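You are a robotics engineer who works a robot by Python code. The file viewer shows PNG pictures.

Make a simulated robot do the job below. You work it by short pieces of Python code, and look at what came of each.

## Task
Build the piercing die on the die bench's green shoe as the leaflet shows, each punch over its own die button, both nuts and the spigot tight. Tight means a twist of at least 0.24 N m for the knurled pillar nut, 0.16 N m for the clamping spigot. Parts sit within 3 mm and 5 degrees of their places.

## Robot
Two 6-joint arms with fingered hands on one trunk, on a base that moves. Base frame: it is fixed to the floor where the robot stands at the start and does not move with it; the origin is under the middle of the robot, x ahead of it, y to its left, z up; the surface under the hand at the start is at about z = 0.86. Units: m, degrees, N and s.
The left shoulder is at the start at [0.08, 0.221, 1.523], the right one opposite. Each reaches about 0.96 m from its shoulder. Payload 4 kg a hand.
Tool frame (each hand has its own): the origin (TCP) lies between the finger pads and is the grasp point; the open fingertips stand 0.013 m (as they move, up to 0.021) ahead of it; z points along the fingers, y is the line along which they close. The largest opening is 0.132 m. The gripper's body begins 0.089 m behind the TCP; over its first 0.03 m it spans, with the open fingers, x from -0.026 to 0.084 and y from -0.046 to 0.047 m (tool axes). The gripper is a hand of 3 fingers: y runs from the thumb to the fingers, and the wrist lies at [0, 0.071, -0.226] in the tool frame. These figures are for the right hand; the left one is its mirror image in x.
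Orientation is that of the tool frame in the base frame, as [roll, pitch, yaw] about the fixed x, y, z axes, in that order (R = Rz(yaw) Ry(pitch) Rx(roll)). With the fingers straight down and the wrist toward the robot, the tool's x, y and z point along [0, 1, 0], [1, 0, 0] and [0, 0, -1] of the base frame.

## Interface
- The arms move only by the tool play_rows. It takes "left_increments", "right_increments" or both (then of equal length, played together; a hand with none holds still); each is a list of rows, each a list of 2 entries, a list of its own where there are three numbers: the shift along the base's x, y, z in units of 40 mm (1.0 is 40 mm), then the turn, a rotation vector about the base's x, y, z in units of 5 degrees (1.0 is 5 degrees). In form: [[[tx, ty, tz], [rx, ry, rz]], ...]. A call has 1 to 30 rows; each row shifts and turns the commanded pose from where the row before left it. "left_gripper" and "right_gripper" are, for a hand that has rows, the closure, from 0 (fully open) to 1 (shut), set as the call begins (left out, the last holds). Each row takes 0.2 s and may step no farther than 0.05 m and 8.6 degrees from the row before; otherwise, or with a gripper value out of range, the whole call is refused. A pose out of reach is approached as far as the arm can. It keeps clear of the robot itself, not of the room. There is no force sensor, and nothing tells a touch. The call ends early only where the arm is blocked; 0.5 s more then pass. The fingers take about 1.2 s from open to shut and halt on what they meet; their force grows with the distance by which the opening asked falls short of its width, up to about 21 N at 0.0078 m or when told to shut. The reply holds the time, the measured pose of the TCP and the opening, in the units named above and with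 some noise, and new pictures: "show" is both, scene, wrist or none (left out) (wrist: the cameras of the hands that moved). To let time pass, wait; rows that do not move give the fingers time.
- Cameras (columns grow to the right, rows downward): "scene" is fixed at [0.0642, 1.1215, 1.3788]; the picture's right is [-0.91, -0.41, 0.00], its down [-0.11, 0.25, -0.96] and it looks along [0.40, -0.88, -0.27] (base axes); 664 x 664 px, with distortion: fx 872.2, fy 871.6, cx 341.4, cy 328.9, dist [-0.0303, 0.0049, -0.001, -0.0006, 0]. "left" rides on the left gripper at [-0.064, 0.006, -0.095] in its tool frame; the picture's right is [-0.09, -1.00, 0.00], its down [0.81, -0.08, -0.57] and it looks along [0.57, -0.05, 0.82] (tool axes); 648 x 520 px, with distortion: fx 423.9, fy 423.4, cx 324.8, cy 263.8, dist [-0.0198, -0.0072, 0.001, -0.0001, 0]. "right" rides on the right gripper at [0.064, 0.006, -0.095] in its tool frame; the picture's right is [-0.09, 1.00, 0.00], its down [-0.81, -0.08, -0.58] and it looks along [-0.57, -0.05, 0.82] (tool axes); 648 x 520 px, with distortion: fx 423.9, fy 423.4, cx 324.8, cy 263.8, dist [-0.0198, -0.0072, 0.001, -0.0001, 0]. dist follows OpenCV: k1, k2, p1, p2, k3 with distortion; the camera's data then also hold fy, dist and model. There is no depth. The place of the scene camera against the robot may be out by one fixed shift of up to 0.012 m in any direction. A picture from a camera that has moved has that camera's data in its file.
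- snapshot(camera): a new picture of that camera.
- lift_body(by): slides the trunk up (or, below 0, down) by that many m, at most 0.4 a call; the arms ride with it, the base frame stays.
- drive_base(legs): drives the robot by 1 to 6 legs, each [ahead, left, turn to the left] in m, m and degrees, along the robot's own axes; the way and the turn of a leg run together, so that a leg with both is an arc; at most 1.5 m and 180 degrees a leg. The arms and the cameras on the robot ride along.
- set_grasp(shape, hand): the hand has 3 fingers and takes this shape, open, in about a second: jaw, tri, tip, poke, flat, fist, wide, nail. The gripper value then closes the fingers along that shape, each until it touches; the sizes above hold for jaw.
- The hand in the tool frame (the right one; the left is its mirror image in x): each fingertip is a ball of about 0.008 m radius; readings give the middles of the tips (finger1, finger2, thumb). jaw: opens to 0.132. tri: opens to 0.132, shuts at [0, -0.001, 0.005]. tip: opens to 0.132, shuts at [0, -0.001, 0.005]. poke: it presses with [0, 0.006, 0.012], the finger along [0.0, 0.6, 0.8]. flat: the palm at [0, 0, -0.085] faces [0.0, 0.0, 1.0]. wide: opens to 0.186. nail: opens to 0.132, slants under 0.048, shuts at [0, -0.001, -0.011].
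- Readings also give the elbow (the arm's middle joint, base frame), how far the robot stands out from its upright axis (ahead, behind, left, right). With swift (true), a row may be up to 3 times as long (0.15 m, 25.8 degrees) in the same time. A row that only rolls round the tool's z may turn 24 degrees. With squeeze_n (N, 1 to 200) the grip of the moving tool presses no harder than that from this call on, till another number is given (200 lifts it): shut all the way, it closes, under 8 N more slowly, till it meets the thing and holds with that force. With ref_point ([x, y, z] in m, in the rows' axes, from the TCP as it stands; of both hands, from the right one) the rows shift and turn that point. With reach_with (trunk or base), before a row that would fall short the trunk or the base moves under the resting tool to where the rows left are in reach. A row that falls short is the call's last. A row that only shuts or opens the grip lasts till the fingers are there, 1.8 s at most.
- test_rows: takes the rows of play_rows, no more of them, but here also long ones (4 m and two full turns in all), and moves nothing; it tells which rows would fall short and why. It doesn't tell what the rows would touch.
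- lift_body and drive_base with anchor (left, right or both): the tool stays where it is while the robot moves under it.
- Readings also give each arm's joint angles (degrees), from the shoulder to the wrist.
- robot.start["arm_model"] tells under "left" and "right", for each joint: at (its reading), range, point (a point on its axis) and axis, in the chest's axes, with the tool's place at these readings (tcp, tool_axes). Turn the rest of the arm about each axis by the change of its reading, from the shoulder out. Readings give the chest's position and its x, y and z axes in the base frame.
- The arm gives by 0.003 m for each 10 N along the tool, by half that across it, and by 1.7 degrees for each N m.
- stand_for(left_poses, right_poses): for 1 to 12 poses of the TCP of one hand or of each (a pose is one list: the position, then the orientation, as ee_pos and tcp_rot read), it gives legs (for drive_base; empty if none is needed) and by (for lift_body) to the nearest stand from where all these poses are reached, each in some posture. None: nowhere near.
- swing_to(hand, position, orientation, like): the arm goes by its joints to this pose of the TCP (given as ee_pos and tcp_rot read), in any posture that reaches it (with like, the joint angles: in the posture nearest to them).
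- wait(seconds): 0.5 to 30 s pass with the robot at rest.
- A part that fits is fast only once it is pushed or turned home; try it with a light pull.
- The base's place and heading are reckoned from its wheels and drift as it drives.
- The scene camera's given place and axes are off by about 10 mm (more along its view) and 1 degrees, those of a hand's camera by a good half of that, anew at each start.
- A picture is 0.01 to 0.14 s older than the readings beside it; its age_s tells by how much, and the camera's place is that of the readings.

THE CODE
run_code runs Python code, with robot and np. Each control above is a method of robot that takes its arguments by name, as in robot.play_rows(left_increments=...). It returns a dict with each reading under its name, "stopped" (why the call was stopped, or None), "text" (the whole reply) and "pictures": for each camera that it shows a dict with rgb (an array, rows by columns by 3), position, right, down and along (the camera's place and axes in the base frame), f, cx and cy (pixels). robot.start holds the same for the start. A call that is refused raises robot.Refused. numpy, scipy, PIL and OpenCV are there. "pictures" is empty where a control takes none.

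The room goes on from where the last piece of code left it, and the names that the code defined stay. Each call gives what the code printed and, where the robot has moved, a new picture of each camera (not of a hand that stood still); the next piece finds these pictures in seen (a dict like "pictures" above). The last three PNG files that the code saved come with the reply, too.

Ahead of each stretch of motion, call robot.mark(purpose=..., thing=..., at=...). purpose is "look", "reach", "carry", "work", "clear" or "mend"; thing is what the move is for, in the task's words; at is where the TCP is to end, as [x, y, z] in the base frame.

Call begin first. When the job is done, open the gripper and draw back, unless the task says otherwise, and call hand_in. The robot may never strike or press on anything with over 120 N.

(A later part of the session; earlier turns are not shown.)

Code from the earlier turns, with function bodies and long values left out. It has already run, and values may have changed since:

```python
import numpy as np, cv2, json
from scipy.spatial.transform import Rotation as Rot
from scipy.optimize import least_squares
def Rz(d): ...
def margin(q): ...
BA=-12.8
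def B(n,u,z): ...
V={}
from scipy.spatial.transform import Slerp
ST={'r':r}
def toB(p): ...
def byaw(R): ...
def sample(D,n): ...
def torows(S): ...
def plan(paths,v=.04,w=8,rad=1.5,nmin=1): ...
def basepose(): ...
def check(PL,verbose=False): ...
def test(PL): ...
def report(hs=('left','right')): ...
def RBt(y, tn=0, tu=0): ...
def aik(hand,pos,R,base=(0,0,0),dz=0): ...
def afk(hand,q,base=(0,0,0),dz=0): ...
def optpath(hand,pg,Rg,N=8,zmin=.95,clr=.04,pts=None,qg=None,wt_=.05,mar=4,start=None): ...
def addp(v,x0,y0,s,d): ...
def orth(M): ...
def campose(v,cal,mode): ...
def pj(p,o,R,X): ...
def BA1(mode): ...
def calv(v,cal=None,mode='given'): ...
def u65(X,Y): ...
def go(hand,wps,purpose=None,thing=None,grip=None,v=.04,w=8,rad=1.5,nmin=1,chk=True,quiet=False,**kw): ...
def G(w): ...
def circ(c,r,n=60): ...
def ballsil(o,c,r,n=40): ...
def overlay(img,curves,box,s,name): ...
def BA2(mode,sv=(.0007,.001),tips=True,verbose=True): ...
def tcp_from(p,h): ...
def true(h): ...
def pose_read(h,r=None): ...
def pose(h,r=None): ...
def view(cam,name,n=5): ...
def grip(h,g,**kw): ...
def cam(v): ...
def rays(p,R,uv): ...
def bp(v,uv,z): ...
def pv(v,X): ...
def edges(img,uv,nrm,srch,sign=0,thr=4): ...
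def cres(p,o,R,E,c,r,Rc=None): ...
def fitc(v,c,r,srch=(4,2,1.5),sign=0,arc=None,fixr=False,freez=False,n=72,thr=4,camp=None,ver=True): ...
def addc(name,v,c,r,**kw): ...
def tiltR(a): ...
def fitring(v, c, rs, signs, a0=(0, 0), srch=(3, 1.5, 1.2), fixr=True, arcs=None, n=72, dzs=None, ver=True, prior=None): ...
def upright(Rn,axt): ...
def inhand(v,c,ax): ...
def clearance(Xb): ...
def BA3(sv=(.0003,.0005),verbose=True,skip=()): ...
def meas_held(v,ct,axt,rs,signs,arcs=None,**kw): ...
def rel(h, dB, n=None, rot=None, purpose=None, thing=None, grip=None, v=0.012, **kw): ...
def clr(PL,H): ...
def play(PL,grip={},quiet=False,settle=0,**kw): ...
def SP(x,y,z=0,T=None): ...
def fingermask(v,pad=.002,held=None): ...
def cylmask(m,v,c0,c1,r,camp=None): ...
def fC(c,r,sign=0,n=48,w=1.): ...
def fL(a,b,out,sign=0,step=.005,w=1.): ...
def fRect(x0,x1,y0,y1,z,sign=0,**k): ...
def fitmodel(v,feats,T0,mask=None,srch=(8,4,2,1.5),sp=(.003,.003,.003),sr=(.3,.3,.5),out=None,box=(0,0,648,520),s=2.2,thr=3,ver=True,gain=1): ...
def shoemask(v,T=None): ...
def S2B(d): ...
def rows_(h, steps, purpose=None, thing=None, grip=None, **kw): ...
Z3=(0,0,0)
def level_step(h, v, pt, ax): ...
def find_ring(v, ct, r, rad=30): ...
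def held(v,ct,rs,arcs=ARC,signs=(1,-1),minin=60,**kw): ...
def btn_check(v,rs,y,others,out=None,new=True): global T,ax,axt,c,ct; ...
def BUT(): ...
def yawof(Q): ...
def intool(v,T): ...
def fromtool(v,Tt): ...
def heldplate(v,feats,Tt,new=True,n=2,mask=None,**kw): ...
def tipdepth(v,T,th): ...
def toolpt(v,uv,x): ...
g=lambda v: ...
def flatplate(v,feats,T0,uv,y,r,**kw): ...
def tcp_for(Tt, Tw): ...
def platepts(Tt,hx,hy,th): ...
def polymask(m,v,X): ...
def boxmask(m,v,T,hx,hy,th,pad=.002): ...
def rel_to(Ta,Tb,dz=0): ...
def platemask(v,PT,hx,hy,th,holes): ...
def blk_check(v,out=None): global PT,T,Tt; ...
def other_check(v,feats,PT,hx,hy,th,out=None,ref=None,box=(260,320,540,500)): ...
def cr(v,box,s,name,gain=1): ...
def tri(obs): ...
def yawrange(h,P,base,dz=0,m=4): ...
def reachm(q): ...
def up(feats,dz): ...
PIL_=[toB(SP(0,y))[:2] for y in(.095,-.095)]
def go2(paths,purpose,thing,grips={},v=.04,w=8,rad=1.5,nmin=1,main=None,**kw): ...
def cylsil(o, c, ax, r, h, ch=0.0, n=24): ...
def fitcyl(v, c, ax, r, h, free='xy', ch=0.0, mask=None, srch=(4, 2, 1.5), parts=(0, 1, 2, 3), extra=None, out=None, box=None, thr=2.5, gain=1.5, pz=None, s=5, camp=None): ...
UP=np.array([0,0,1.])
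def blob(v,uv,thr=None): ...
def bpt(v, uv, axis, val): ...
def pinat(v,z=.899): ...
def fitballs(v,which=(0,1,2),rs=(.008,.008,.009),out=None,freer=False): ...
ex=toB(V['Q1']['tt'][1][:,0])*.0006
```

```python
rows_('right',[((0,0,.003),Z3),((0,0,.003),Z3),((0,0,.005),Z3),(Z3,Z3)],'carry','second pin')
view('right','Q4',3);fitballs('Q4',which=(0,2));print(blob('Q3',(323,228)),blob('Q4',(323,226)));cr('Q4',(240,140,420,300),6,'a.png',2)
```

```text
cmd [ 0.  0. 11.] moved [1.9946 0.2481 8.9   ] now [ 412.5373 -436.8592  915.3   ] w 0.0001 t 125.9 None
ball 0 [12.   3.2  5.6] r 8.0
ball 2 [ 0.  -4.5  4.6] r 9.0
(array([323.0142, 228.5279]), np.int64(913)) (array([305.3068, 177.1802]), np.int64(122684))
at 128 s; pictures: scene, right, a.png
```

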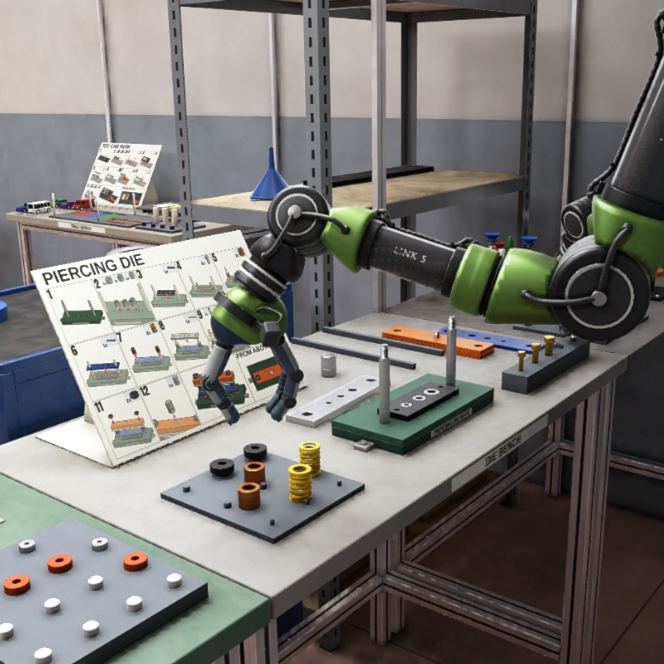

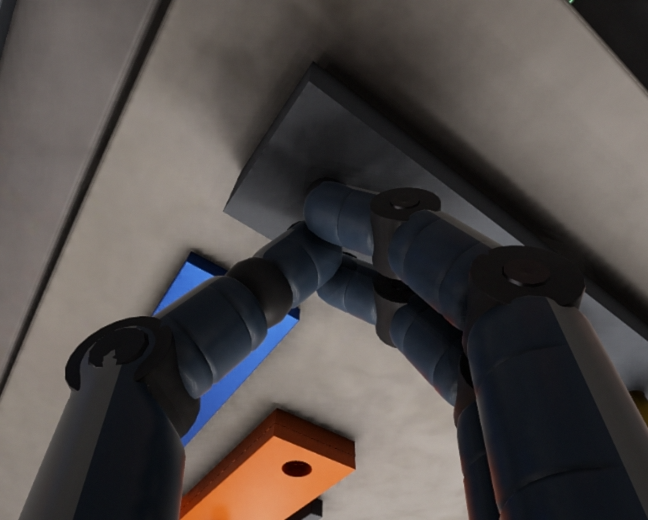

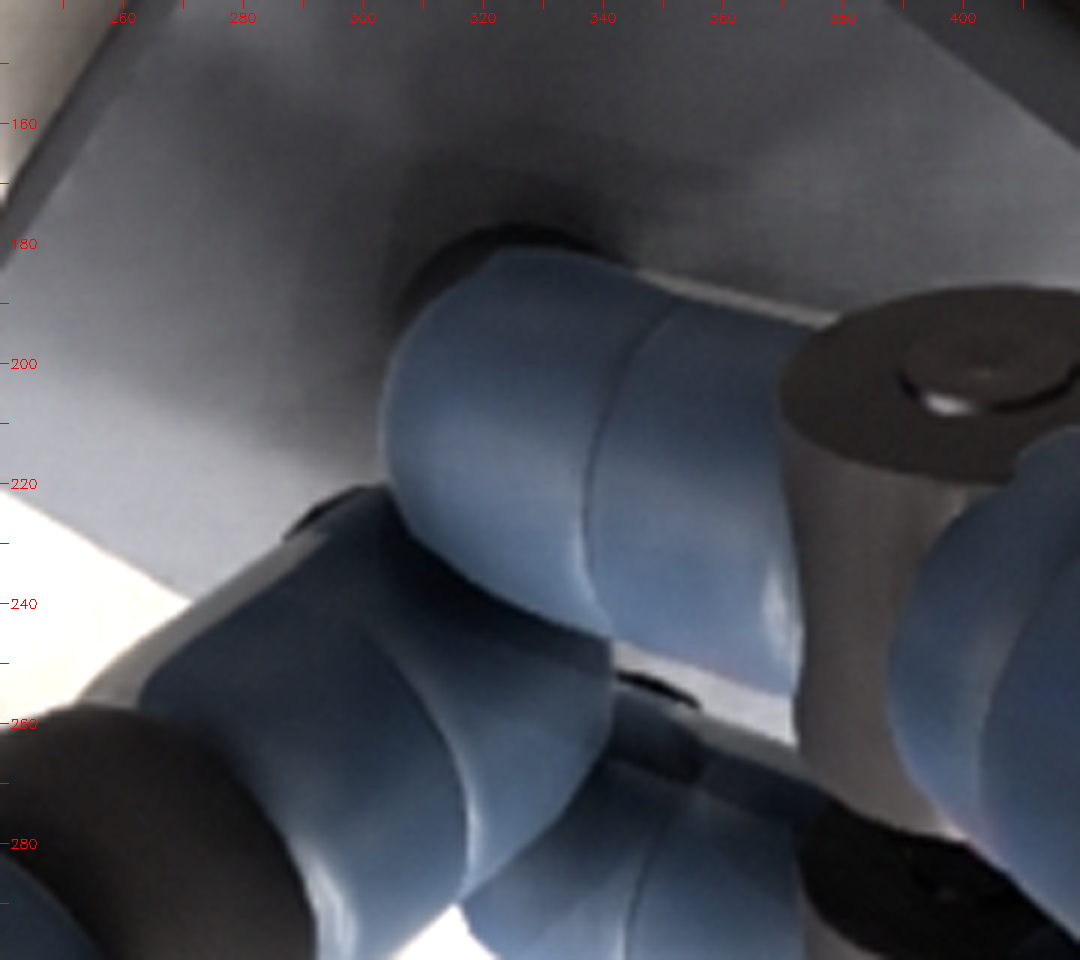

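```python
print('f distal',bpt('Q3',(431,200),0,.0225),'f mid',bpt('Q3',(565,270),0,.024),'t distal',bpt('Q3',(232,288),0,0),'t mid',bpt('Q3',(85,350),0,.012))
print('f distal',bpt('Q2',(458,199),0,.0225),'f mid',bpt('Q2',(594,273),0,.024),'t distal',bpt('Q2',(208,292),0,0),'t mid',bpt('Q2',(57,355),0,.012))
def handsph(a=.0125,sx=1,af2=None):
    S=[]
    def chain(ch):
        for (p0,r0),(p1,r1) in zip(ch[:-1],ch[1:]):
            for w in np.linspace(0,1,5): S.append(np.r_[np.array(p0)*(1-w)+np.array(p1)*w,r0*(1-w)+r1*w])
    for x in(.012,-.012): chain([((x,a,.0055),.008),((x,.82*a+.0175,-.011),.0105),((x,.47*a+.035,-.043),.012),((x,.03,-.085),.0125)])
    chain([((0,-a-.001,.0045),.009),((0,-.82*a-.016,-.014),.0105),((0,-.47*a-.038,-.045),.0135),((0,-.03,-.085),.014)])
    n0=len(S)
    for x in np.linspace(-.018,.018,4):
        for y in np.linspace(-.038,.038,6):
            for z in(-.095,-.11,-.125): S.append([x,y,z,.009])
    for x,z in((.074,-.093),(.058,-.104),(.079,-.106),(.066,-.116),(.04,-.112)):
        for y in(-.012,.006,.024): S.append([x*sx,y,z,.006])
    for w in np.linspace(0,1,5): S.append([0,.01+.061*w,-.153-.073*w,.045])
    return np.array(S),n0
def clear_of(p,R,S):
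    X=toB(p+S[:,:3]@R.T);r=S[:,3];out=[]
    for c in PIL_:
        dh=np.linalg.norm(X[:,:2]-c,axis=1)-.008;dv=X[:,2]-1.0056
        out.append(np.where(dv>0,np.hypot(np.maximum(dh,0),dv),dh)-r)
    return np.min(out),np.argmin(np.min(out,0)),(X[:,2]-r).min()
def Rpinch(hdeg,lam,f=2):
    # hand body toward bench azimuth hdeg, leaning lam from upright, pinch line (thumb-finger f) level, the other finger up
    sk=np.radians(25.4);sg=1 if f==2 else -1
    s=np.array([sg*np.cos(sk),np.sin(sk),0]);z=np.array([0,0,1.]);l=np.radians(lam)
    up_=-z*np.cos(l)+s*np.sin(l);h=-z*np.sin(l)-s*np.cos(l)
    Mt=np.c_[h,np.cross(up_,h),up_];hb=B(np.cos(np.radians(hdeg)),np.sin(np.radians(hdeg)),0)
    return np.c_[hb,np.cross(UP,hb),UP]@Mt.T
C2=np.array([-.006,0,.005]);SPH,_=handsph();bs,dz=basepose()
for nm,P in(('pick2',B(.406,-.439,.8985)),('pinL',SP(0,.063,.01+.021)),('pinR',SP(0,-.063,.01+.021))):
    print(nm)
    for hd in range(110,290,15):
        o=[]
        for lam in(52,60):
            R=Rpinch(hd,lam);p=P-R@C2;q=aik('right',p,R,bs,dz);c=clear_of(p,R,SPH);o.append((round(margin(q)),round(c[0]*1000,1),int(c[1])))
        print('  ',hd,o,None if q is None else np.round(q))
```

```text
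f distal [ 22.5     24.9697 -13.8384] f mid [ 24.      39.2344 -43.4175] t distal [  0.     -24.527   -8.9023] t mid [ 12.     -43.9485 -40.2227]
f distal [ 22.5     30.4578 -14.5385] f mid [ 24.      42.8945 -44.7161] t distal [  0.     -30.7425  -9.7398] t mid [ 12.     -49.1576 -41.0117]
pick2
   110 [(36, np.float64(210.4), 132), (36, np.float64(201.6), 132)] [ 24. -30.   0. 104. -19. -24. 116.]
   125 [(35, np.float64(237.2), 101), (33, np.float64(231.6), 101)] [ 42. -33.   0. 106.  38. -29.  43.]
   140 [(36, np.float64(256.7), 101), (34, np.float64(254.5), 101)] [ 61. -32.   0. 105.  54. -54.  10.]
   155 [(34, np.float64(279.6), 39), (33, np.float64(279.4), 39)] [ 74. -27.   0. 102.  53. -77.  -5.]
   170 [(19, np.float64(292.7), 39), (21, np.float64(293.2), 39)] [ 79. -21.   0.  98.  49. -94. -16.]
   185 [(7, np.float64(307.8), 117), (8, np.float64(309.3), 39)] [  80.  -13.    0.   93.   44. -107.  -26.]
   200 [(-2, np.float64(320.8), 33), (-1, np.float64(321.0), 31)] [  79.   -6.    0.   86.   38. -116.  -36.]
   215 [(-8, np.float64(323.8), 30), (-7, np.float64(323.8), 30)] [  76.    1.    0.   78.   30. -122.  -48.]
   230 [(-11, np.float64(323.6), 0), (-11, np.float64(325.8), 0)] [  72.    8.    0.   69.   21. -126.  -60.]
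   245 [(-12, np.float64(321.5), 0), (-11, np.float64(323.9), 0)] [  68.   15.    0.   61.   11. -126.  -73.]
   260 [(-11, np.float64(320.2), 0), (-9, np.float64(322.7), 0)] [  63.   21.    0.   52.    1. -124.  -85.]
   275 [(-8, np.float64(319.9), 0), (-6, np.float64(322.3), 0)] [  57.   26.    0.   44.   -8. -121.  -96.]
pinL
   110 [(2, np.float64(-0.5), 36), (6, np.float64(-0.9), 34)] [ -50.   28.    0.   43.  -54.  -74. -166.]
   125 [(-5, np.float64(-8.6), 34), (-7, np.float64(-9.1), 34)] [ -52.   17.    0.   60.  -53.  -68. -179.]
   140 [(9, np.float64(-16.9), 34), (4, np.float64(-17.4), 34)] [-52.   8.   0.  72. -50. -58. 168.]
   155 [(28, np.float64(-11.9), 33), (19, np.float64(-11.7), 33)] [-51.   0.   0.  82. -43. -48. 153.]
   170 [(53, np.float64(-5.5), 32), (43, np.float64(-5.3), 32)] [-47.  -6.   0.  89. -28. -37. 129.]
   185 [(51, np.float64(-0.6), 31), (54, np.float64(-0.5), 31)] [-40. -11.   0.  93.   2. -31.  91.]
   200 [(50, np.float64(2.5), 30), (52, np.float64(2.5), 30)] [-30. -13.   0.  95.  33. -39.  49.]
   215 [(51, np.float64(5.6), 30), (53, np.float64(5.6), 30)] [-21. -12.   0.  94.  47. -55.  24.]
   230 [(37, np.float64(9.3), 30), (43, np.float64(9.3), 30)] [-13.  -8.   0.  91.  52. -72.   8.]
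   245 [(23, np.float64(3.3), 133), (27, np.float64(-10.1), 134)] [ -8.  -2.   0.  84.  52. -88.  -5.]
   260 [(12, np.float64(-8.8), 132), (15, np.float64(-32.2), 133)] [  -6.    6.    0.   75.   48. -100.  -17.]
   275 [(4, np.float64(-4.1), 132), (6, np.float64(-17.3), 132)] [  -5.   15.    0.   64.   42. -109.  -30.]
pinR
   110 [(-7, np.float64(2.0), 0), (-7, np.float64(4.3), 0)] [ -43.    6.    0.   75.  -52.  -74. -179.]
   125 [(5, np.float64(1.3), 2), (1, np.float64(4.4), 1)] [-44.  -1.   0.  84. -51. -65. 171.]
   140 [(21, np.float64(-1.6), 4), (13, np.float64(2.3), 3)] [-43.  -9.   0.  92. -46. -53. 159.]
   155 [(43, np.float64(-4.1), 4), (32, np.float64(-1.2), 4)] [-39. -16.   0.  98. -36. -40. 140.]
   170 [(42, np.float64(-6.4), 6), (45, np.float64(-3.5), 4)] [-31. -21.   0. 102.  -9. -30. 104.]
   185 [(41, np.float64(-12.2), 19), (42, np.float64(-10.6), 19)] [-19. -24.   0. 104.  31. -34.  53.]
   200 [(42, np.float64(-16.6), 21), (43, np.float64(-16.1), 19)] [ -6. -23.   0. 103.  49. -53.  22.]
   215 [(36, np.float64(-15.7), 9), (42, np.float64(-18.6), 8)] [  4. -19.   0. 100.  52. -73.   5.]
   230 [(21, np.float64(-13.1), 11), (25, np.float64(-10.5), 9)] [ 10. -13.   0.  95.  51. -90.  -7.]
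   245 [(9, np.float64(-7.2), 12), (12, np.float64(-5.1), 11)] [  12.   -6.    0.   88.   48. -103.  -18.]
   260 [(0, np.float64(-0.2), 12), (2, np.float64(2.3), 11)] [  12.    2.    0.   80.   42. -113.  -29.]
   275 [(-6, np.float64(7.5), 34), (-5, np.float64(7.1), 34)] [  10.   10.    0.   70.   34. -120.  -42.]
at 128 s; pictures: none, as the robot has not moved
```

```python
def handsph(a=.012,sx=1):
    S=[]
    def chain(ch):
        for (p0,r0),(p1,r1) in zip(ch[:-1],ch[1:]):
            for w in np.linspace(0,1,5): S.append(np.r_[np.array(p0)*(1-w)+np.array(p1)*w,r0*(1-w)+r1*w])
    for x in(.012,-.012): chain([((x,a,.0055),.008),((x,.95*a+.014,-.014),.0105),((x,.62*a+.032,-.0435),.012),((x,.03,-.085),.0125)])
    chain([((0,-a-.001,.0045),.009),((0,-.95*a-.0135,-.0095),.0102),((0,-.75*a-.035,-.0405),.0135),((0,-.03,-.085),.014)])
    n0=len(S)
    for x in np.linspace(-.018,.018,4):
        for y in np.linspace(-.038,.038,6):
            for z in(-.095,-.11,-.125): S.append([x,y,z,.009])
    for x,z in((.074,-.093),(.058,-.104),(.079,-.106),(.066,-.116),(.04,-.112)):
        for y in(-.012,.006,.024): S.append([x*sx,y,z,.006])
    for w in np.linspace(0,1,5): S.append([0,.01+.061*w,-.153-.073*w,.045])
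    return np.array(S),n0
SPH,_=handsph()
def tab(nm,P,f,lams,hds):
    print(nm,'f',f,'lam',lams);C=np.array([-.006 if f==2 else .006,0,.005])
    for hd in hds:
        o=[]
        for lam in lams:
            R=Rpinch(hd,lam,f);p=P-R@C;q=aik('right',p,R,bs,dz);c=clear_of(p,R,SPH);o.append((round(margin(q)),float(round(c[0]*1000,1)),int(c[1])))
        if max(a[0] for a in o)>3 and max(a[1] for a in o)>0: print('  ',hd,o,None if q is None else np.round(q),'low %.1f'%((c[2]-P[2])*1000))
PLh,PRh=SP(0,.063,.029),SP(0,-.063,.029)
tab('lyingpick',B(.424,-.379,.8985),2,(45,55,62),(7,17,27))
tab('lyingpick',B(.424,-.379,.8985),1,(45,55),(7,17,27))
for f in(2,1):
    tab('lying L',PLh,f,(-28,-20),range(0,360,15));tab('lying R',PRh,f,(-28,-20),range(0,360,15))
tab('up R',PRh,1,(50,57),range(60,300,10));tab('up R',PRh,2,(55,62),range(100,170,10));tab('up pick',B(.406,-.439,.8985),1,(50,57),range(140,300,20))
```

```text
lyingpick f 2 lam (45, 55, 62)
   7 [(17, 177.4, 136), (14, 177.1, 136), (13, 179.5, 136)] [  17.   20.    0.   52.  -44. -102. -146.] low -8.9
   17 [(21, 154.3, 136), (18, 147.1, 136), (16, 145.6, 136)] [  13.   16.    0.   58.  -47.  -99. -151.] low -8.9
   27 [(15, 134.1, 136), (15, 118.7, 136), (15, 112.4, 136)] [  10.   12.    0.   64.  -50.  -95. -157.] low -8.9
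lyingpick f 1 lam (45, 55)
lying L f 2 lam (-28, -20)
   15 [(28, 2.2, 16), (26, 1.4, 17)] [-43.   6.   0.  85. -51. -89. -69.] low -15.8
   30 [(43, 5.4, 15), (38, 5.5, 15)] [-41.   1.   0.  91. -49. -77. -80.] low -15.8
   45 [(51, 8.4, 15), (52, 8.5, 15)] [-37.  -2.   0.  95. -44. -63. -94.] low -15.8
   60 [(50, 11.8, 15), (50, 11.9, 15)] [ -32.   -4.    0.   97.  -33.  -51. -113.] low -15.8
   75 [(32, 15.3, 15), (33, 15.4, 15)] [ -27.   -5.    0.   97.  -14.  -43. -139.] low -15.8
   105 [(15, 14.1, 30), (7, 14.0, 30)] [-18.   0.   0.  92.  29. -48. 165.] low -15.8
   120 [(31, 10.4, 30), (25, 9.7, 32)] [-15.   4.   0.  87.  41. -58. 147.] low -15.8
   135 [(43, 5.6, 33), (40, 3.7, 34)] [-14.   9.   0.  81.  48. -68. 132.] low -15.8
lying R f 2 lam (-28, -20)
lying L f 1 lam (-28, -20)
   30 [(50, 1.0, 34), (51, -1.2, 36)] [-23.  -3.   0.  96.  40. -57. 102.] low -15.8
   45 [(50, 7.0, 32), (44, 5.4, 34)] [-18.  -1.   0.  93.  47. -71.  86.] low -15.8
   60 [(35, 11.3, 30), (31, 11.0, 31)] [-15.   3.   0.  88.  51. -84.  74.] low -15.8
   75 [(21, 15.1, 30), (19, 15.0, 30)] [-14.   8.   0.  82.  51. -96.  62.] low -15.8
   90 [(9, 17.8, 0), (8, 17.9, 0)] [ -13.   14.    0.   75.   49. -107.   51.] low -15.8
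lying R f 1 lam (-28, -20)
   240 [(6, 11.3, 30), (9, 11.0, 31)] [ -29.   16.    0.   72.  -48. -106.  -97.] low -15.8
   255 [(14, 15.1, 30), (17, 15.0, 30)] [ -32.   11.    0.   78.  -51.  -98. -106.] low -15.8
   270 [(23, 17.8, 0), (27, 17.9, 0)] [ -33.    6.    0.   85.  -51.  -88. -116.] low -15.8
   285 [(34, 14.4, 0), (37, 14.5, 0)] [ -34.    1.    0.   91.  -50.  -78. -126.] low -15.8
   300 [(38, 10.9, 0), (35, 11.0, 0)] [ -34.   -4.    0.   96.  -46.  -67. -137.] low -15.8
   315 [(27, 7.6, 0), (21, 7.6, 0)] [ -32.   -9.    0.  101.  -38.  -55. -151.] low -15.8
   330 [(10, 4.8, 0), (0, 4.6, 1)] [ -28.  -13.    0.  104.  -24.  -45. -172.] low -15.8
   345 [(4, 0.9, 2), (14, 0.1, 2)] [-22. -15.   0. 107.  -1. -40. 158.] low -15.8
up R f 1 lam (50, 57)
   60 [(5, 2.5, 15), (-99, 4.1, 15)] None low -8.9
   160 [(2, 2.0, 31), (4, 2.1, 31)] [ -43.   -0.    0.   84.  -42. -111.   23.] low -8.9
   250 [(43, 2.3, 36), (45, 1.9, 36)] [   1.  -20.    0.  102.   13.  -34. -113.] low -8.9
   260 [(45, 7.5, 28), (37, 7.5, 36)] [   6.  -16.    0.   99.   29.  -40. -135.] low -8.9
   270 [(30, 2.2, 28), (22, 4.1, 27)] [   9.  -12.    0.   96.   39.  -48. -150.] low -8.9
up R f 2 lam (55, 62)
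   130 [(7, 4.1, 2), (3, 6.2, 1)] [-45.  -4.   0.  85. -52. -61. 169.] low -8.9
   140 [(17, 3.2, 3), (11, 5.7, 2)] [-44.  -9.   0.  90. -49. -53. 161.] low -8.9
   150 [(31, 1.4, 4), (21, 4.4, 3)] [-42. -14.   0.  94. -44. -44. 151.] low -8.9
   160 [(46, -0.4, 4), (37, 2.1, 4)] [-38. -18.   0.  98. -34. -34. 135.] low -8.9
up pick f 1 lam (50, 57)
   140 [(36, 206.6, 136), (39, 202.3, 136)] [ 20. -27.   0. 104. -51. -75.  -1.] low -8.9
   160 [(36, 261.2, 136), (34, 265.1, 136)] [ 38. -32.   0. 107. -47. -45. -27.] low -8.9
   180 [(36, 301.6, 9), (35, 303.2, 9)] [ 62. -31.   0. 106.  -0. -26. -95.] low -8.9
   200 [(33, 316.4, 24), (21, 318.1, 4)] [  75.  -24.    0.  102.   40.  -41. -151.] low -8.9
   220 [(7, 320.2, 19), (2, 322.6, 15)] [  79.  -15.    0.   96.   48.  -59. -170.] low -8.9
   260 [(5, 320.1, 15), (6, 322.2, 15)] [ 73.   4.   0.  77.  50. -85. 166.] low -8.9
   280 [(17, 322.3, 15), (17, 324.2, 15)] [ 68.  12.   0.  66.  47. -94. 155.] low -8.9
at 128 s; pictures: none, as the robot has not moved
```

```python
PUN=[(.4099,-.3293,.010),(.412,-.2745,.0085),(.4138,-.2195,.007)]
def clear_pun(p,R,S):
    X=toB(p+S[:,:3]@R.T);r=S[:,3];out=[]
    for n_,u_,rr in PUN:
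        dh=np.hypot(X[:,0]-n_,X[:,1]-u_)-rr;dv=np.maximum(X[:,2]-.9255,0);dl=np.maximum(.9155-X[:,2],0)
        out.append(np.minimum(np.hypot(np.maximum(dh,0),dv+dl),np.hypot(np.maximum(dh+.003,0),dv))-r)
    return np.min(out),int(np.argmin(np.min(out,0)))
def clear_blk(p,R,S):
    X=toB(p+S[:,:3]@R.T);r=S[:,3];nb=X[:,0]-(.4085+(X[:,1]+.38)*.046)
    d=np.linalg.norm(np.maximum(np.c_[np.abs(nb)-.024,np.abs(X[:,1]+.329)-.136,X[:,2]-.89],0),axis=1)-r;i=np.argsort(d)[:4];return [(int(k),float(round(d[k]*1000,1))) for k in i],float(round((X[:,2]-r).min(),4))
Hc=B(.4236,-.3789,.8985)
for hd in(12,17.5,23):
  for lam in(55,62):
    R=Rpinch(hd,lam);p=Hc-R@C2
    for a in(.012,.016):
        S,_=handsph(a);print(hd,lam,a,'pun',[float(round(clear_pun(p+d,R,S)[0]*1000,1)) for d in(0*UP,.01*UP,.02*UP,-R[:,2]*.01,-R[:,2]*.02)],clear_blk(p,R,S))
R=Rpinch(17.5,60);print(Rz(-BA)@R, toB(Hc-R@C2+R@[.064,.006,-.095]))
```

```text
12 55 0.012 pun [9.7, 9.6, 11.3, 14.6, 20.6] ([(30, -0.3), (15, -0.0), (31, 0.3), (32, 1.5)], 0.8897)
12 55 0.016 pun [6.2, 6.2, 8.9, 11.4, 17.7] ([(30, -1.7), (31, -1.0), (32, 1.0), (15, 1.4)], 0.8883)
12 62 0.012 pun [10.8, 10.6, 11.7, 16.2, 22.7] ([(30, -0.4), (31, -0.2), (15, 0.0), (32, 0.7)], 0.8896)
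12 62 0.016 pun [7.4, 7.3, 9.1, 13.3, 19.8] ([(30, -1.9), (31, -1.6), (32, 0.1), (15, 1.5)], 0.8881)
17.5 55 0.012 pun [6.8, 7.2, 9.3, 11.5, 16.9] ([(30, -0.3), (15, -0.0), (31, 0.4), (32, 2.1)], 0.8897)
17.5 55 0.016 pun [3.7, 4.0, 6.9, 8.2, 13.9] ([(30, -1.7), (31, -0.6), (15, 1.4), (32, 2.1)], 0.8883)
17.5 62 0.012 pun [8.2, 8.2, 9.4, 13.0, 19.1] ([(30, -0.4), (31, -0.1), (15, 0.0), (32, 1.4)], 0.8896)
17.5 62 0.016 pun [4.9, 4.8, 6.8, 9.9, 16.2] ([(30, -1.9), (31, -1.2), (32, 1.3), (15, 1.5)], 0.8881)
23 55 0.012 pun [3.7, 4.4, 7.7, 8.5, 13.2] ([(30, -0.3), (15, -0.0), (31, 0.6), (32, 2.8)], 0.8897)
23 55 0.016 pun [0.8, 1.8, 5.4, 5.1, 10.1] ([(30, -1.7), (31, 0.1), (15, 1.4), (32, 3.2)], 0.8883)
23 62 0.012 pun [5.1, 5.2, 7.4, 9.7, 15.3] ([(30, -0.4), (15, 0.0), (31, 0.1), (32, 2.1)], 0.8896)
23 62 0.016 pun [2.0, 2.4, 4.9, 6.5, 12.3] ([(30, -1.9), (31, -0.5), (15, 1.5), (32, 2.5)], 0.8881)
[[-0.3018 -0.4762 -0.8259]
 [-0.5449  0.797  -0.2604]
 [ 0.7823  0.3715 -0.5   ]] [ 0.4822 -0.3862  1.0055]
at 128 s; pictures: none, as the robot has not moved
```

```python
Rl=Rpinch(17,60);pl=Hc-Rl@C2;p0,R0c=pose('right')
Rm=Slerp([0,1],Rot.from_matrix([R0c,Rl]))(.15).as_matrix()
wps=[(p0+B(.008,.004,.03),Rm),(pl-Rl[:,2]*.035+UP*.02,Rl),(pl-Rl[:,2]*.014+UP*.008,Rl)]
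PL=plan({'right':wps},.02,7,1.2);check(PL);S,_=handsph(.017)
print([float(round(clear_pun(p,R,S)[0]*1000)) for p,R in PL['right']]);print([clear_blk(p,R,S)[1] for p,R in PL['right']])
go('right',wps,'mend','first pin (lying on the block)',grip=G(.016),v=.02,w=7,rad=1.2,settle=1)
view('right','Y1',4);print(ST['r']['right_fingertips']);cr('Y1',(220,130,460,350),4,'a.png',1.6)
```

```text
right 12 margins [18, 18, 19, 19, 19, 19, 18, 18, 16, 13, 13, 14, 14] end [  13.   15.    0.   62.  -47. -101. -153.]
[53.0, 54.0, 55.0, 53.0, 47.0, 42.0, 37.0, 33.0, 31.0, 28.0, 22.0, 15.0, 12.0]
[0.9008, 0.9092, 0.9214, 0.928, 0.9283, 0.9275, 0.9268, 0.9262, 0.9258, 0.9242, 0.9177, 0.9079, 0.9028]
right B [ 0.4372 -0.3786  0.9207] byaw 239.92 z [-0.8272 -0.2503 -0.5031] w 0.0153 [12.8, 15.8, 0.0, 61.8, -46.6, -100.2, -151.8]
t 133.7 stopped None base [-0.0117, -0.0538, -0.8] chest z 1.5235
  err mm [-0.338  -1.2887 -0.043 ] deg [-0.1592 -0.2171 -0.2635]
[[0.0124, 0.0153, 0.0055], [-0.0122, 0.0155, 0.0057], [0.0004, -0.0172, 0.0042]]
at 134 s; pictures: scene, right, a.png
```

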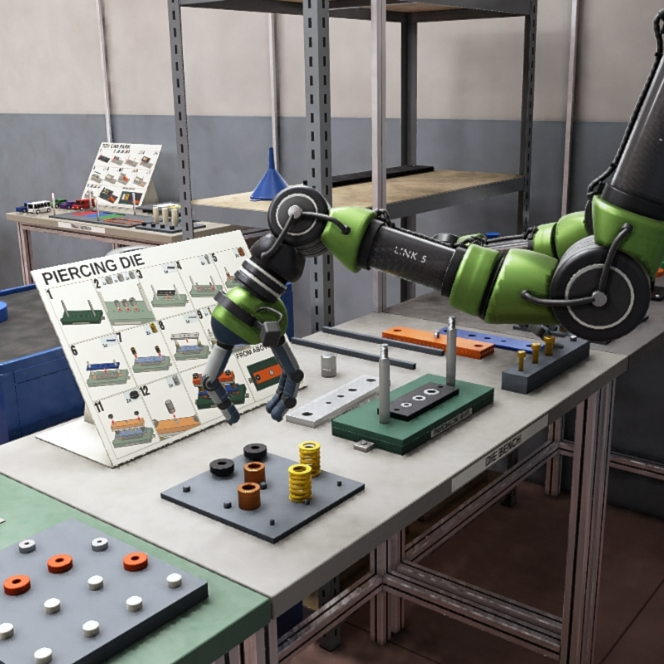

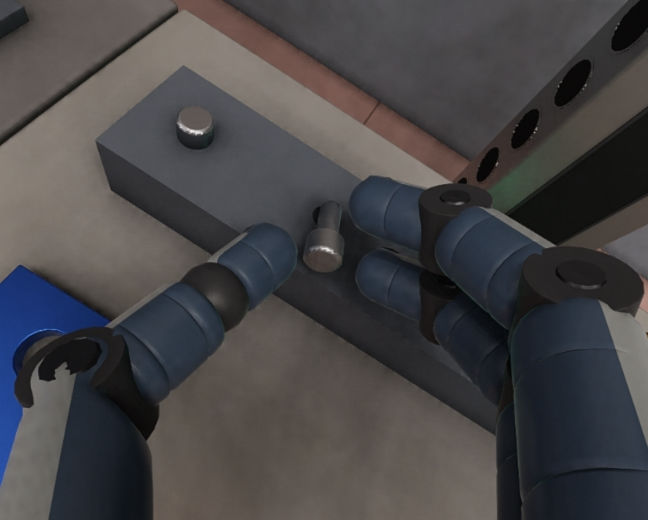

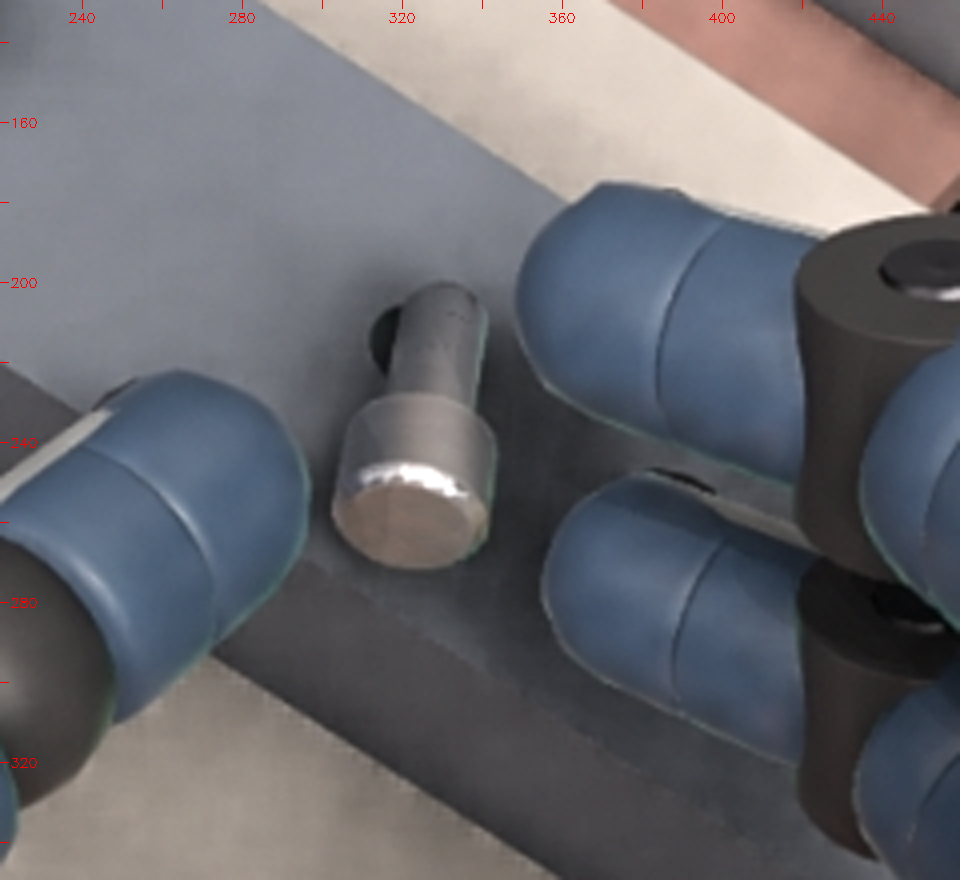

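```python
BLOCK=[fL([.024,-.08,0],[.024,.1,0],[1,0,0],step=.003),fL([-.024,-.08,0],[-.024,.1,0],[-1,0,0],step=.003),fL([-.024,-.0808,0],[.024,-.0808,0],[0,-1,0],step=.002)]
BLB=[fL([.024,-.08,-.03],[.024,.1,-.03],[0,0,-1],step=.003),fL([.024,-.0808,-.03],[.024,-.0808,0],[0,-1,0],step=.002)]
TB0=(B(.4082,-.3843,.89),Rz(BA-2.6))
Ta=fitmodel('P10',BLOCK+[fC([0,0,0],.005,n=24)],TB0,fingermask('P10'),sr=(.2,.2,.5),out='a.png',gain=1.5);print(toB(Ta[0]),yawof(Ta[1]))
Tb=fitmodel('Y1',BLOCK+BLB,TB0,fingermask('Y1'),sr=(.3,.3,.5),out='b.png',gain=1.5);print(toB(Tb[0]),yawof(Tb[1]))
def fitpin(v,c,a,free='xyzt',**kw):
    # c top centre, a axis tip->head
    return fitcyl(v,c-a*.001,a,.0065,.007,free,extra=[(.004,.009,.014,(1,3)),(.004,.022,.001,(2,))][:kw.pop('ne',1)],**kw)
a0=B(.945,.30,.16);a0/=np.linalg.norm(a0)
cA,aA=fitpin('P10',B(.428,-.3776,.8977),a0,'xyt',srch=(2,1.5),parts=(0,1,2,3))
cB,aB=fitpin('Y1',B(.428,-.3776,.8977),a0,'xyt',srch=(6,3,1.5),out='c.png',s=7,box=(270,180,390,300))
print(Ta[1].T@(cA-Ta[0])*1000,Ta[1].T@aA,Tb[1].T@(cB-Tb[0])*1000,Tb[1].T@aB)
```

```text
P10 shift mm [-0.922   0.8144  1.765 ] rot deg [ 0.09   -0.066   0.4694]
    [('l[24. 10.  0.]', 55, 60, -0.03), ('l[-24.  10.   0.]', 53, 53, -0.03), ('l[  0. -81.   0.]', 11, 12, 0.03), ('c[0 0 0]', 9, 24, 0.07)]
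[ 0.4073 -0.3834  0.8918] -2.130689340404956
Y1 shift mm [-0.9818  1.1635  3.054 ] rot deg [ 0.0115 -0.606   0.3631]
    [('l[24. 10.  0.]', 20, 32, 0.12), ('l[-24.  10.   0.]', 26, 26, 0.04), ('l[  0. -81.   0.]', 24, 24, -0.15), ('l[ 24.  10. -30.]', 42, 42, -0.11), ('l[ 24. -81. -15.]', 10, 15, 0.98)]
[ 0.4073 -0.3831  0.8931] -2.2369322731145562
P10 top B [ 426.4 -378.1  897.5] dia 13.00 h 7.00 lean B [54.6 16.4] tool [-17.4  -6.2  43.3] lean tool [-47.7 -31.2] inl 60 80 rms 0.35
Y1 top B [ 425.3 -378.8  897.5] dia 13.00 h 7.00 lean B [54.  14.8] tool [-14.3  -3.1  21.5] lean tool [-15.4  -8.8] inl 56 80 rms 0.28
[18.9125  6.0591  5.7443] [0.9416 0.3224 0.0975] [17.8799  5.0083  4.2969] [0.9339 0.2957 0.2011]
at 134 s; pictures: a.png, b.png, c.png
```

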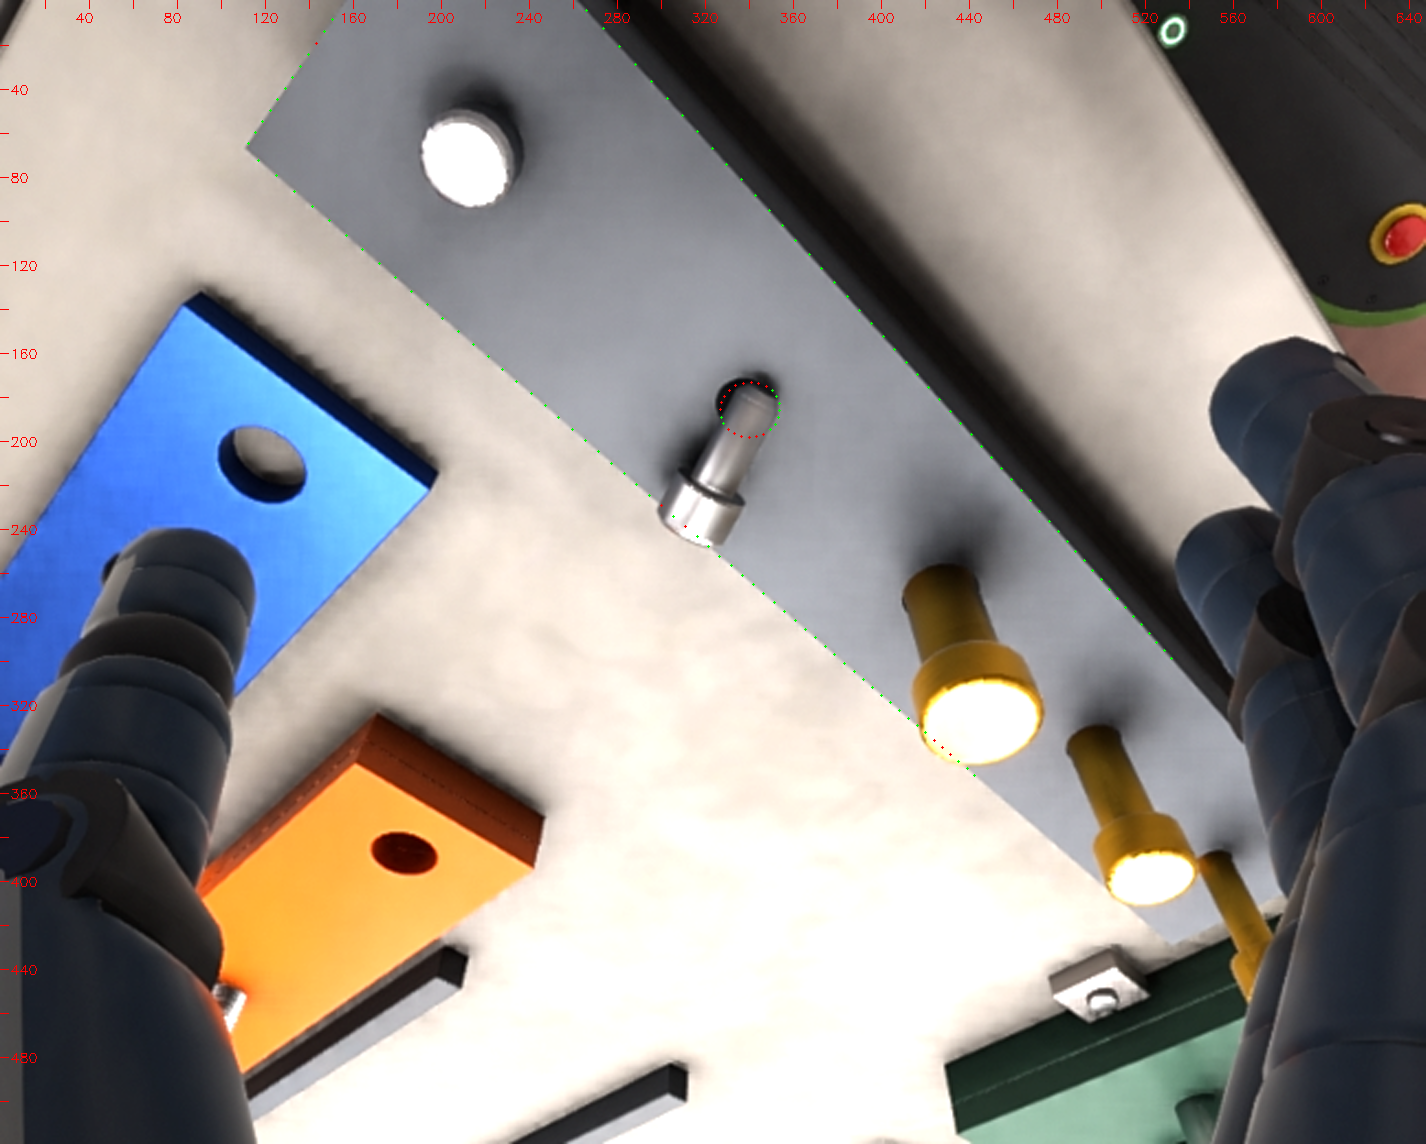

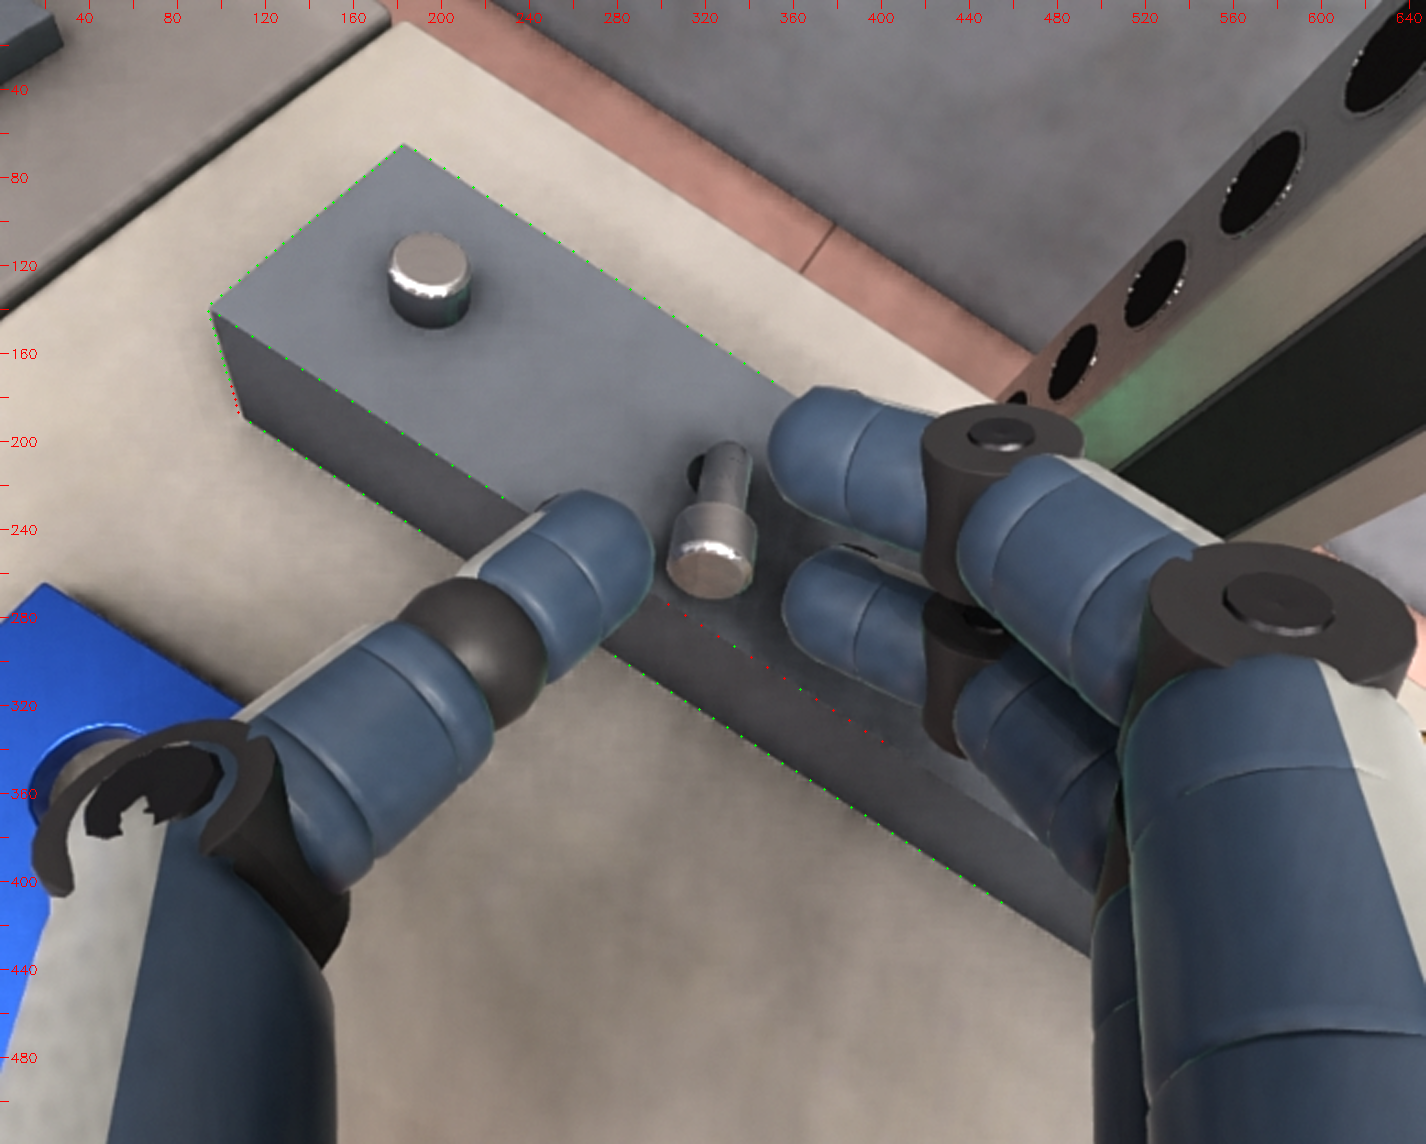

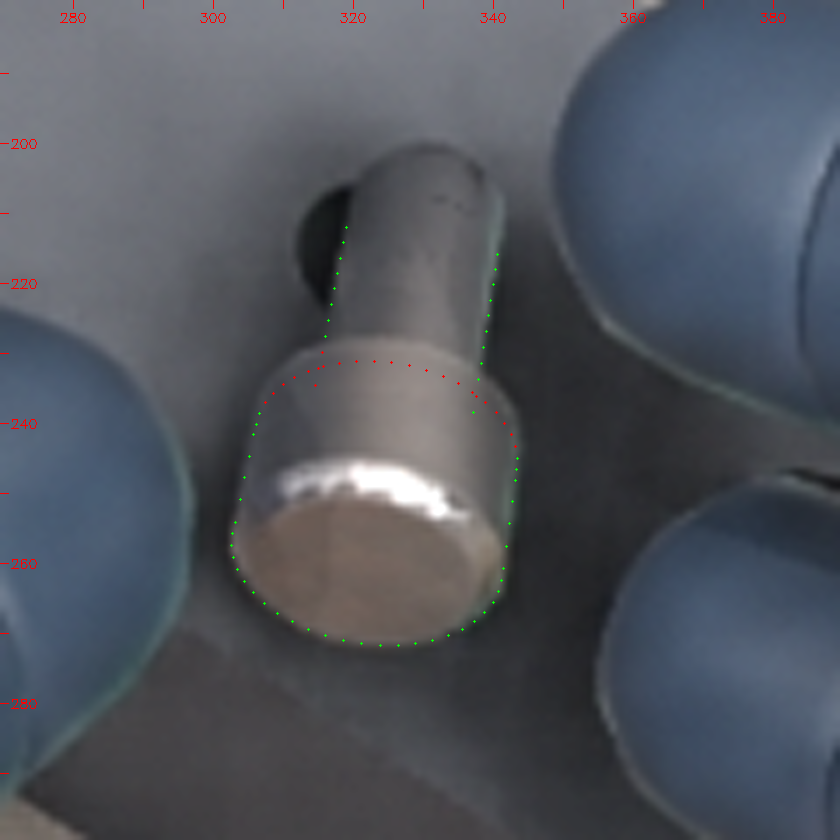

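```python
tp,tR=V['Y1']['tt'];D_=toB(B(.4220,-.3798,.9008)-(tp+tR@C2));print(D_)
rows_('right',[(D_*np.array([.4,.4,.3]),Z3),(D_*np.array([.4,.4,.35]),Z3),(D_*np.array([.2,.2,.35]),Z3),(Z3,Z3)],'mend','first pin (lying on the block)')
view('right','Y2',4);bl=fitballs('Y2');tp,tR=V['Y2']['tt']
Tb=fitmodel('Y2',BLOCK+BLB,Tb,fingermask('Y2'),sr=(.3,.3,.5));print(toB(Tb[0]))
def fitpin(v,c,a,free='xyzt',sh=True,**kw):
    return fitcyl(v,c,a,.0065,.0082,free,extra=[(.004,.0105,.0125,(1,3))] if sh else None,**kw)
cB,aB=fitpin('Y2',cB,aB,'xyt',srch=(6,3,1.5),out='c.png',s=6,box=(240,170,420,330),mask=fingermask('Y2',.0005))
print('balls',[toB(tp+tR@b)*1000 for b in bl],'head mid',toB(cB-aB*.004)*1000,'tool',tR.T@(cB-aB*.004-tp)*1000)
```

```text
[-0.0129 -0.0032 -0.0126]
cmd [-12.8967  -3.1531 -12.6434] moved [-13.0403  -1.7321 -10.5   ] now [ 424.9301 -380.821   910.5   ] w 0.0156 t 134.7 None
ball 0 [12.  15.3  5.8] r 8.0
ball 1 [-12.   15.5   7. ] r 8.0
ball 2 [  0.  -16.8   5.1] r 9.0
Y2 shift mm [ 1.0394  0.3611 -0.5723] rot deg [-0.0668 -0.1117  0.0161]
    [('l[24. 10.  0.]', 21, 35, 0.03), ('l[-24.  10.   0.]', 25, 25, 0.03), ('l[  0. -81.   0.]', 24, 24, -0.28), ('l[ 24.  10. -30.]', 42, 42, -0.07), ('l[ 24. -81. -15.]', 8, 15, 0.9)]
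[ 0.4083 -0.3828  0.8925]
Y2 top B [ 426.5 -378.4  897.5] dia 13.00 h 8.20 lean B [53.2 13.6] tool [-10.3  -3.    5.2] lean tool [-11.2  -7.9] inl 75 80 rms 0.29
balls [array([ 410.5165, -375.845 ,  921.4308]), array([ 416.9861, -363.1083,  902.1087]), array([ 429.9019, -395.0804,  900.676 ])] head mid [ 422.809  -379.3906  896.4025] tool [-9.549  -2.4538  9.1249]
at 135 s; pictures: scene, right, c.png
```

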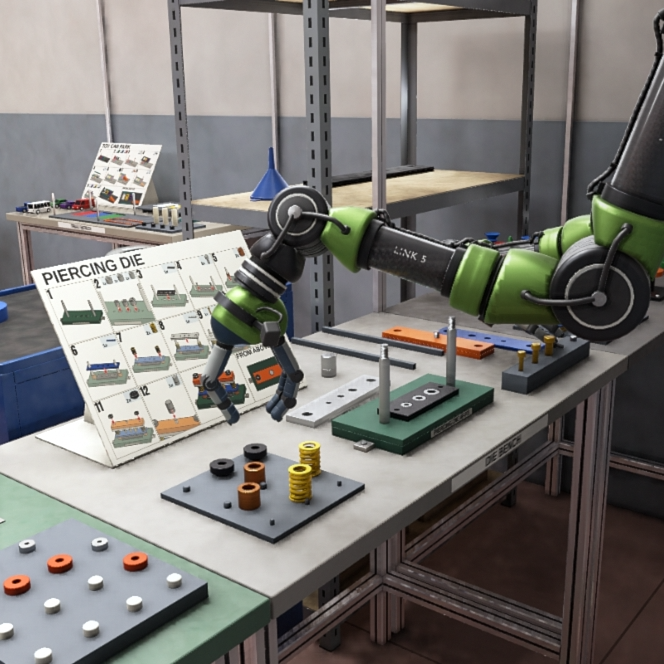

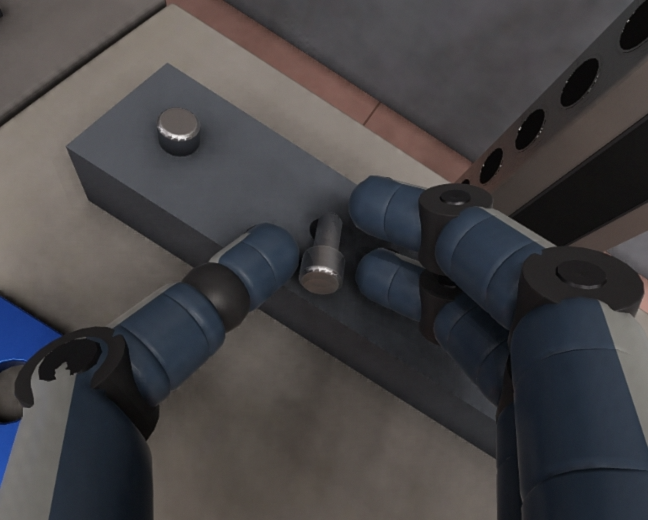

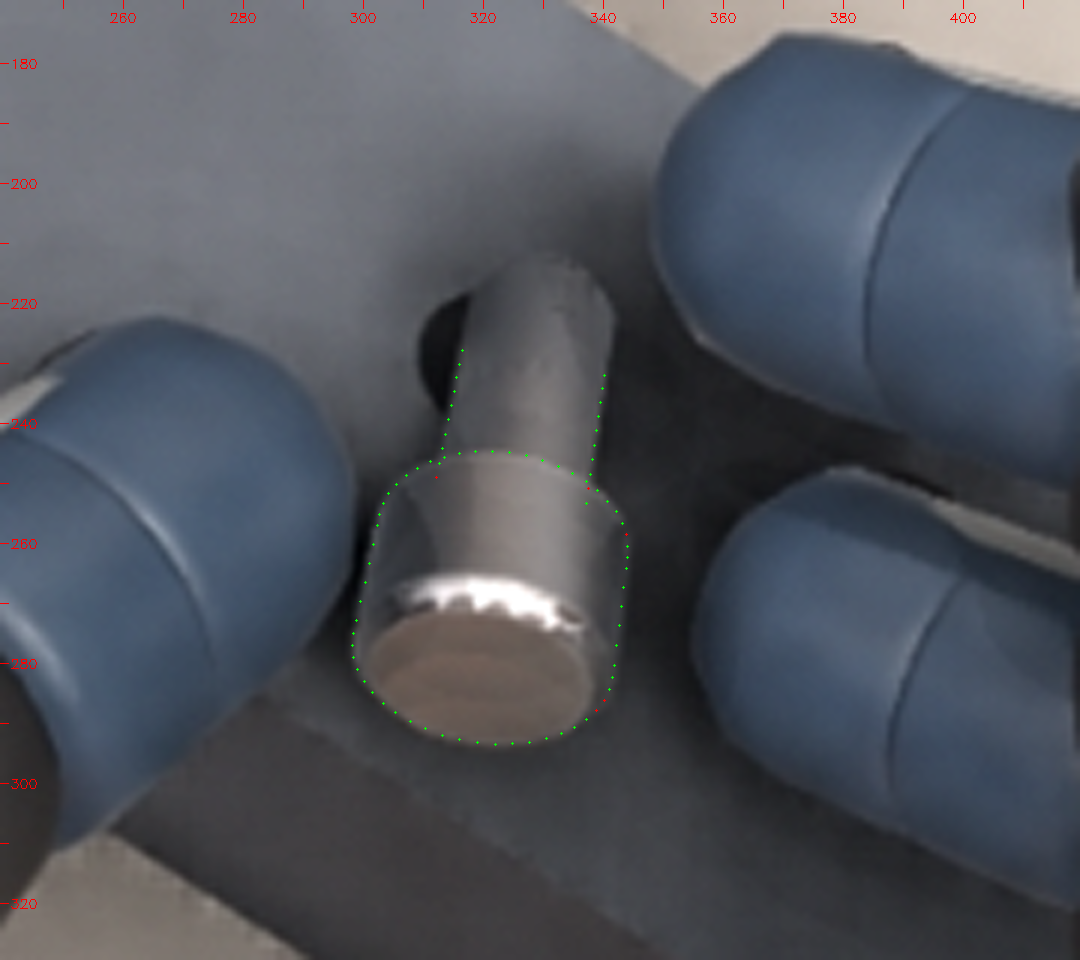

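```python
robot.mark(purpose='mend',thing='first pin (lying on the block)',at=[float(x) for x in pose_read('right')[0]])
grip('right',1,squeeze_n=8)
view('right','Y3',3);bl=fitballs('Y3');tp,tR=V['Y3']['tt']
Tb=fitmodel('Y3',BLOCK+BLB,Tb,fingermask('Y3'),sr=(.3,.3,.5),ver=False);print(toB(Tb[0]))
cC,aC=fitpin('Y3',cB+[0,0,.0012],aB,'xyt',srch=(6,3,1.5),out='c.png',s=6,box=(240,170,420,330),mask=fingermask('Y3',.0005))
print('balls',[toB(tp+tR@b)*1000 for b in bl],'head mid',toB(cC-aC*.004)*1000,'tool',tR.T@(cC-aC*.004-tp)*1000)
```

```text
w 0.0037 [[0.0119, 0.0021, 0.0029], [-0.0121, 0.0115, 0.0061], [0.0005, -0.0092, 0.0035]] None 136.0
ball 0 [12.   3.2  3.2] r 8.0
ball 1 [-12.   12.3   7. ] r 8.0
ball 2 [ 0.  -9.7  3.9] r 9.0
[ 0.4069 -0.3829  0.8928]
Y3 top B [ 424.2 -376.3  898.7] dia 13.00 h 8.20 lean B [50.9 15.8] tool [-9.9 -0.3  3.1] lean tool [-8.1 -3.4] inl 15 80 rms 0.11
balls [array([ 415.6591, -385.3601,  917.0349]), array([ 415.806 , -365.9793,  899.774 ]), array([ 424.8591, -389.4049,  902.5615])] head mid [ 420.6693 -377.3948  897.2797] tool [-9.3032 -0.0683  7.0393]
at 136 s; pictures: scene, right, c.png
```

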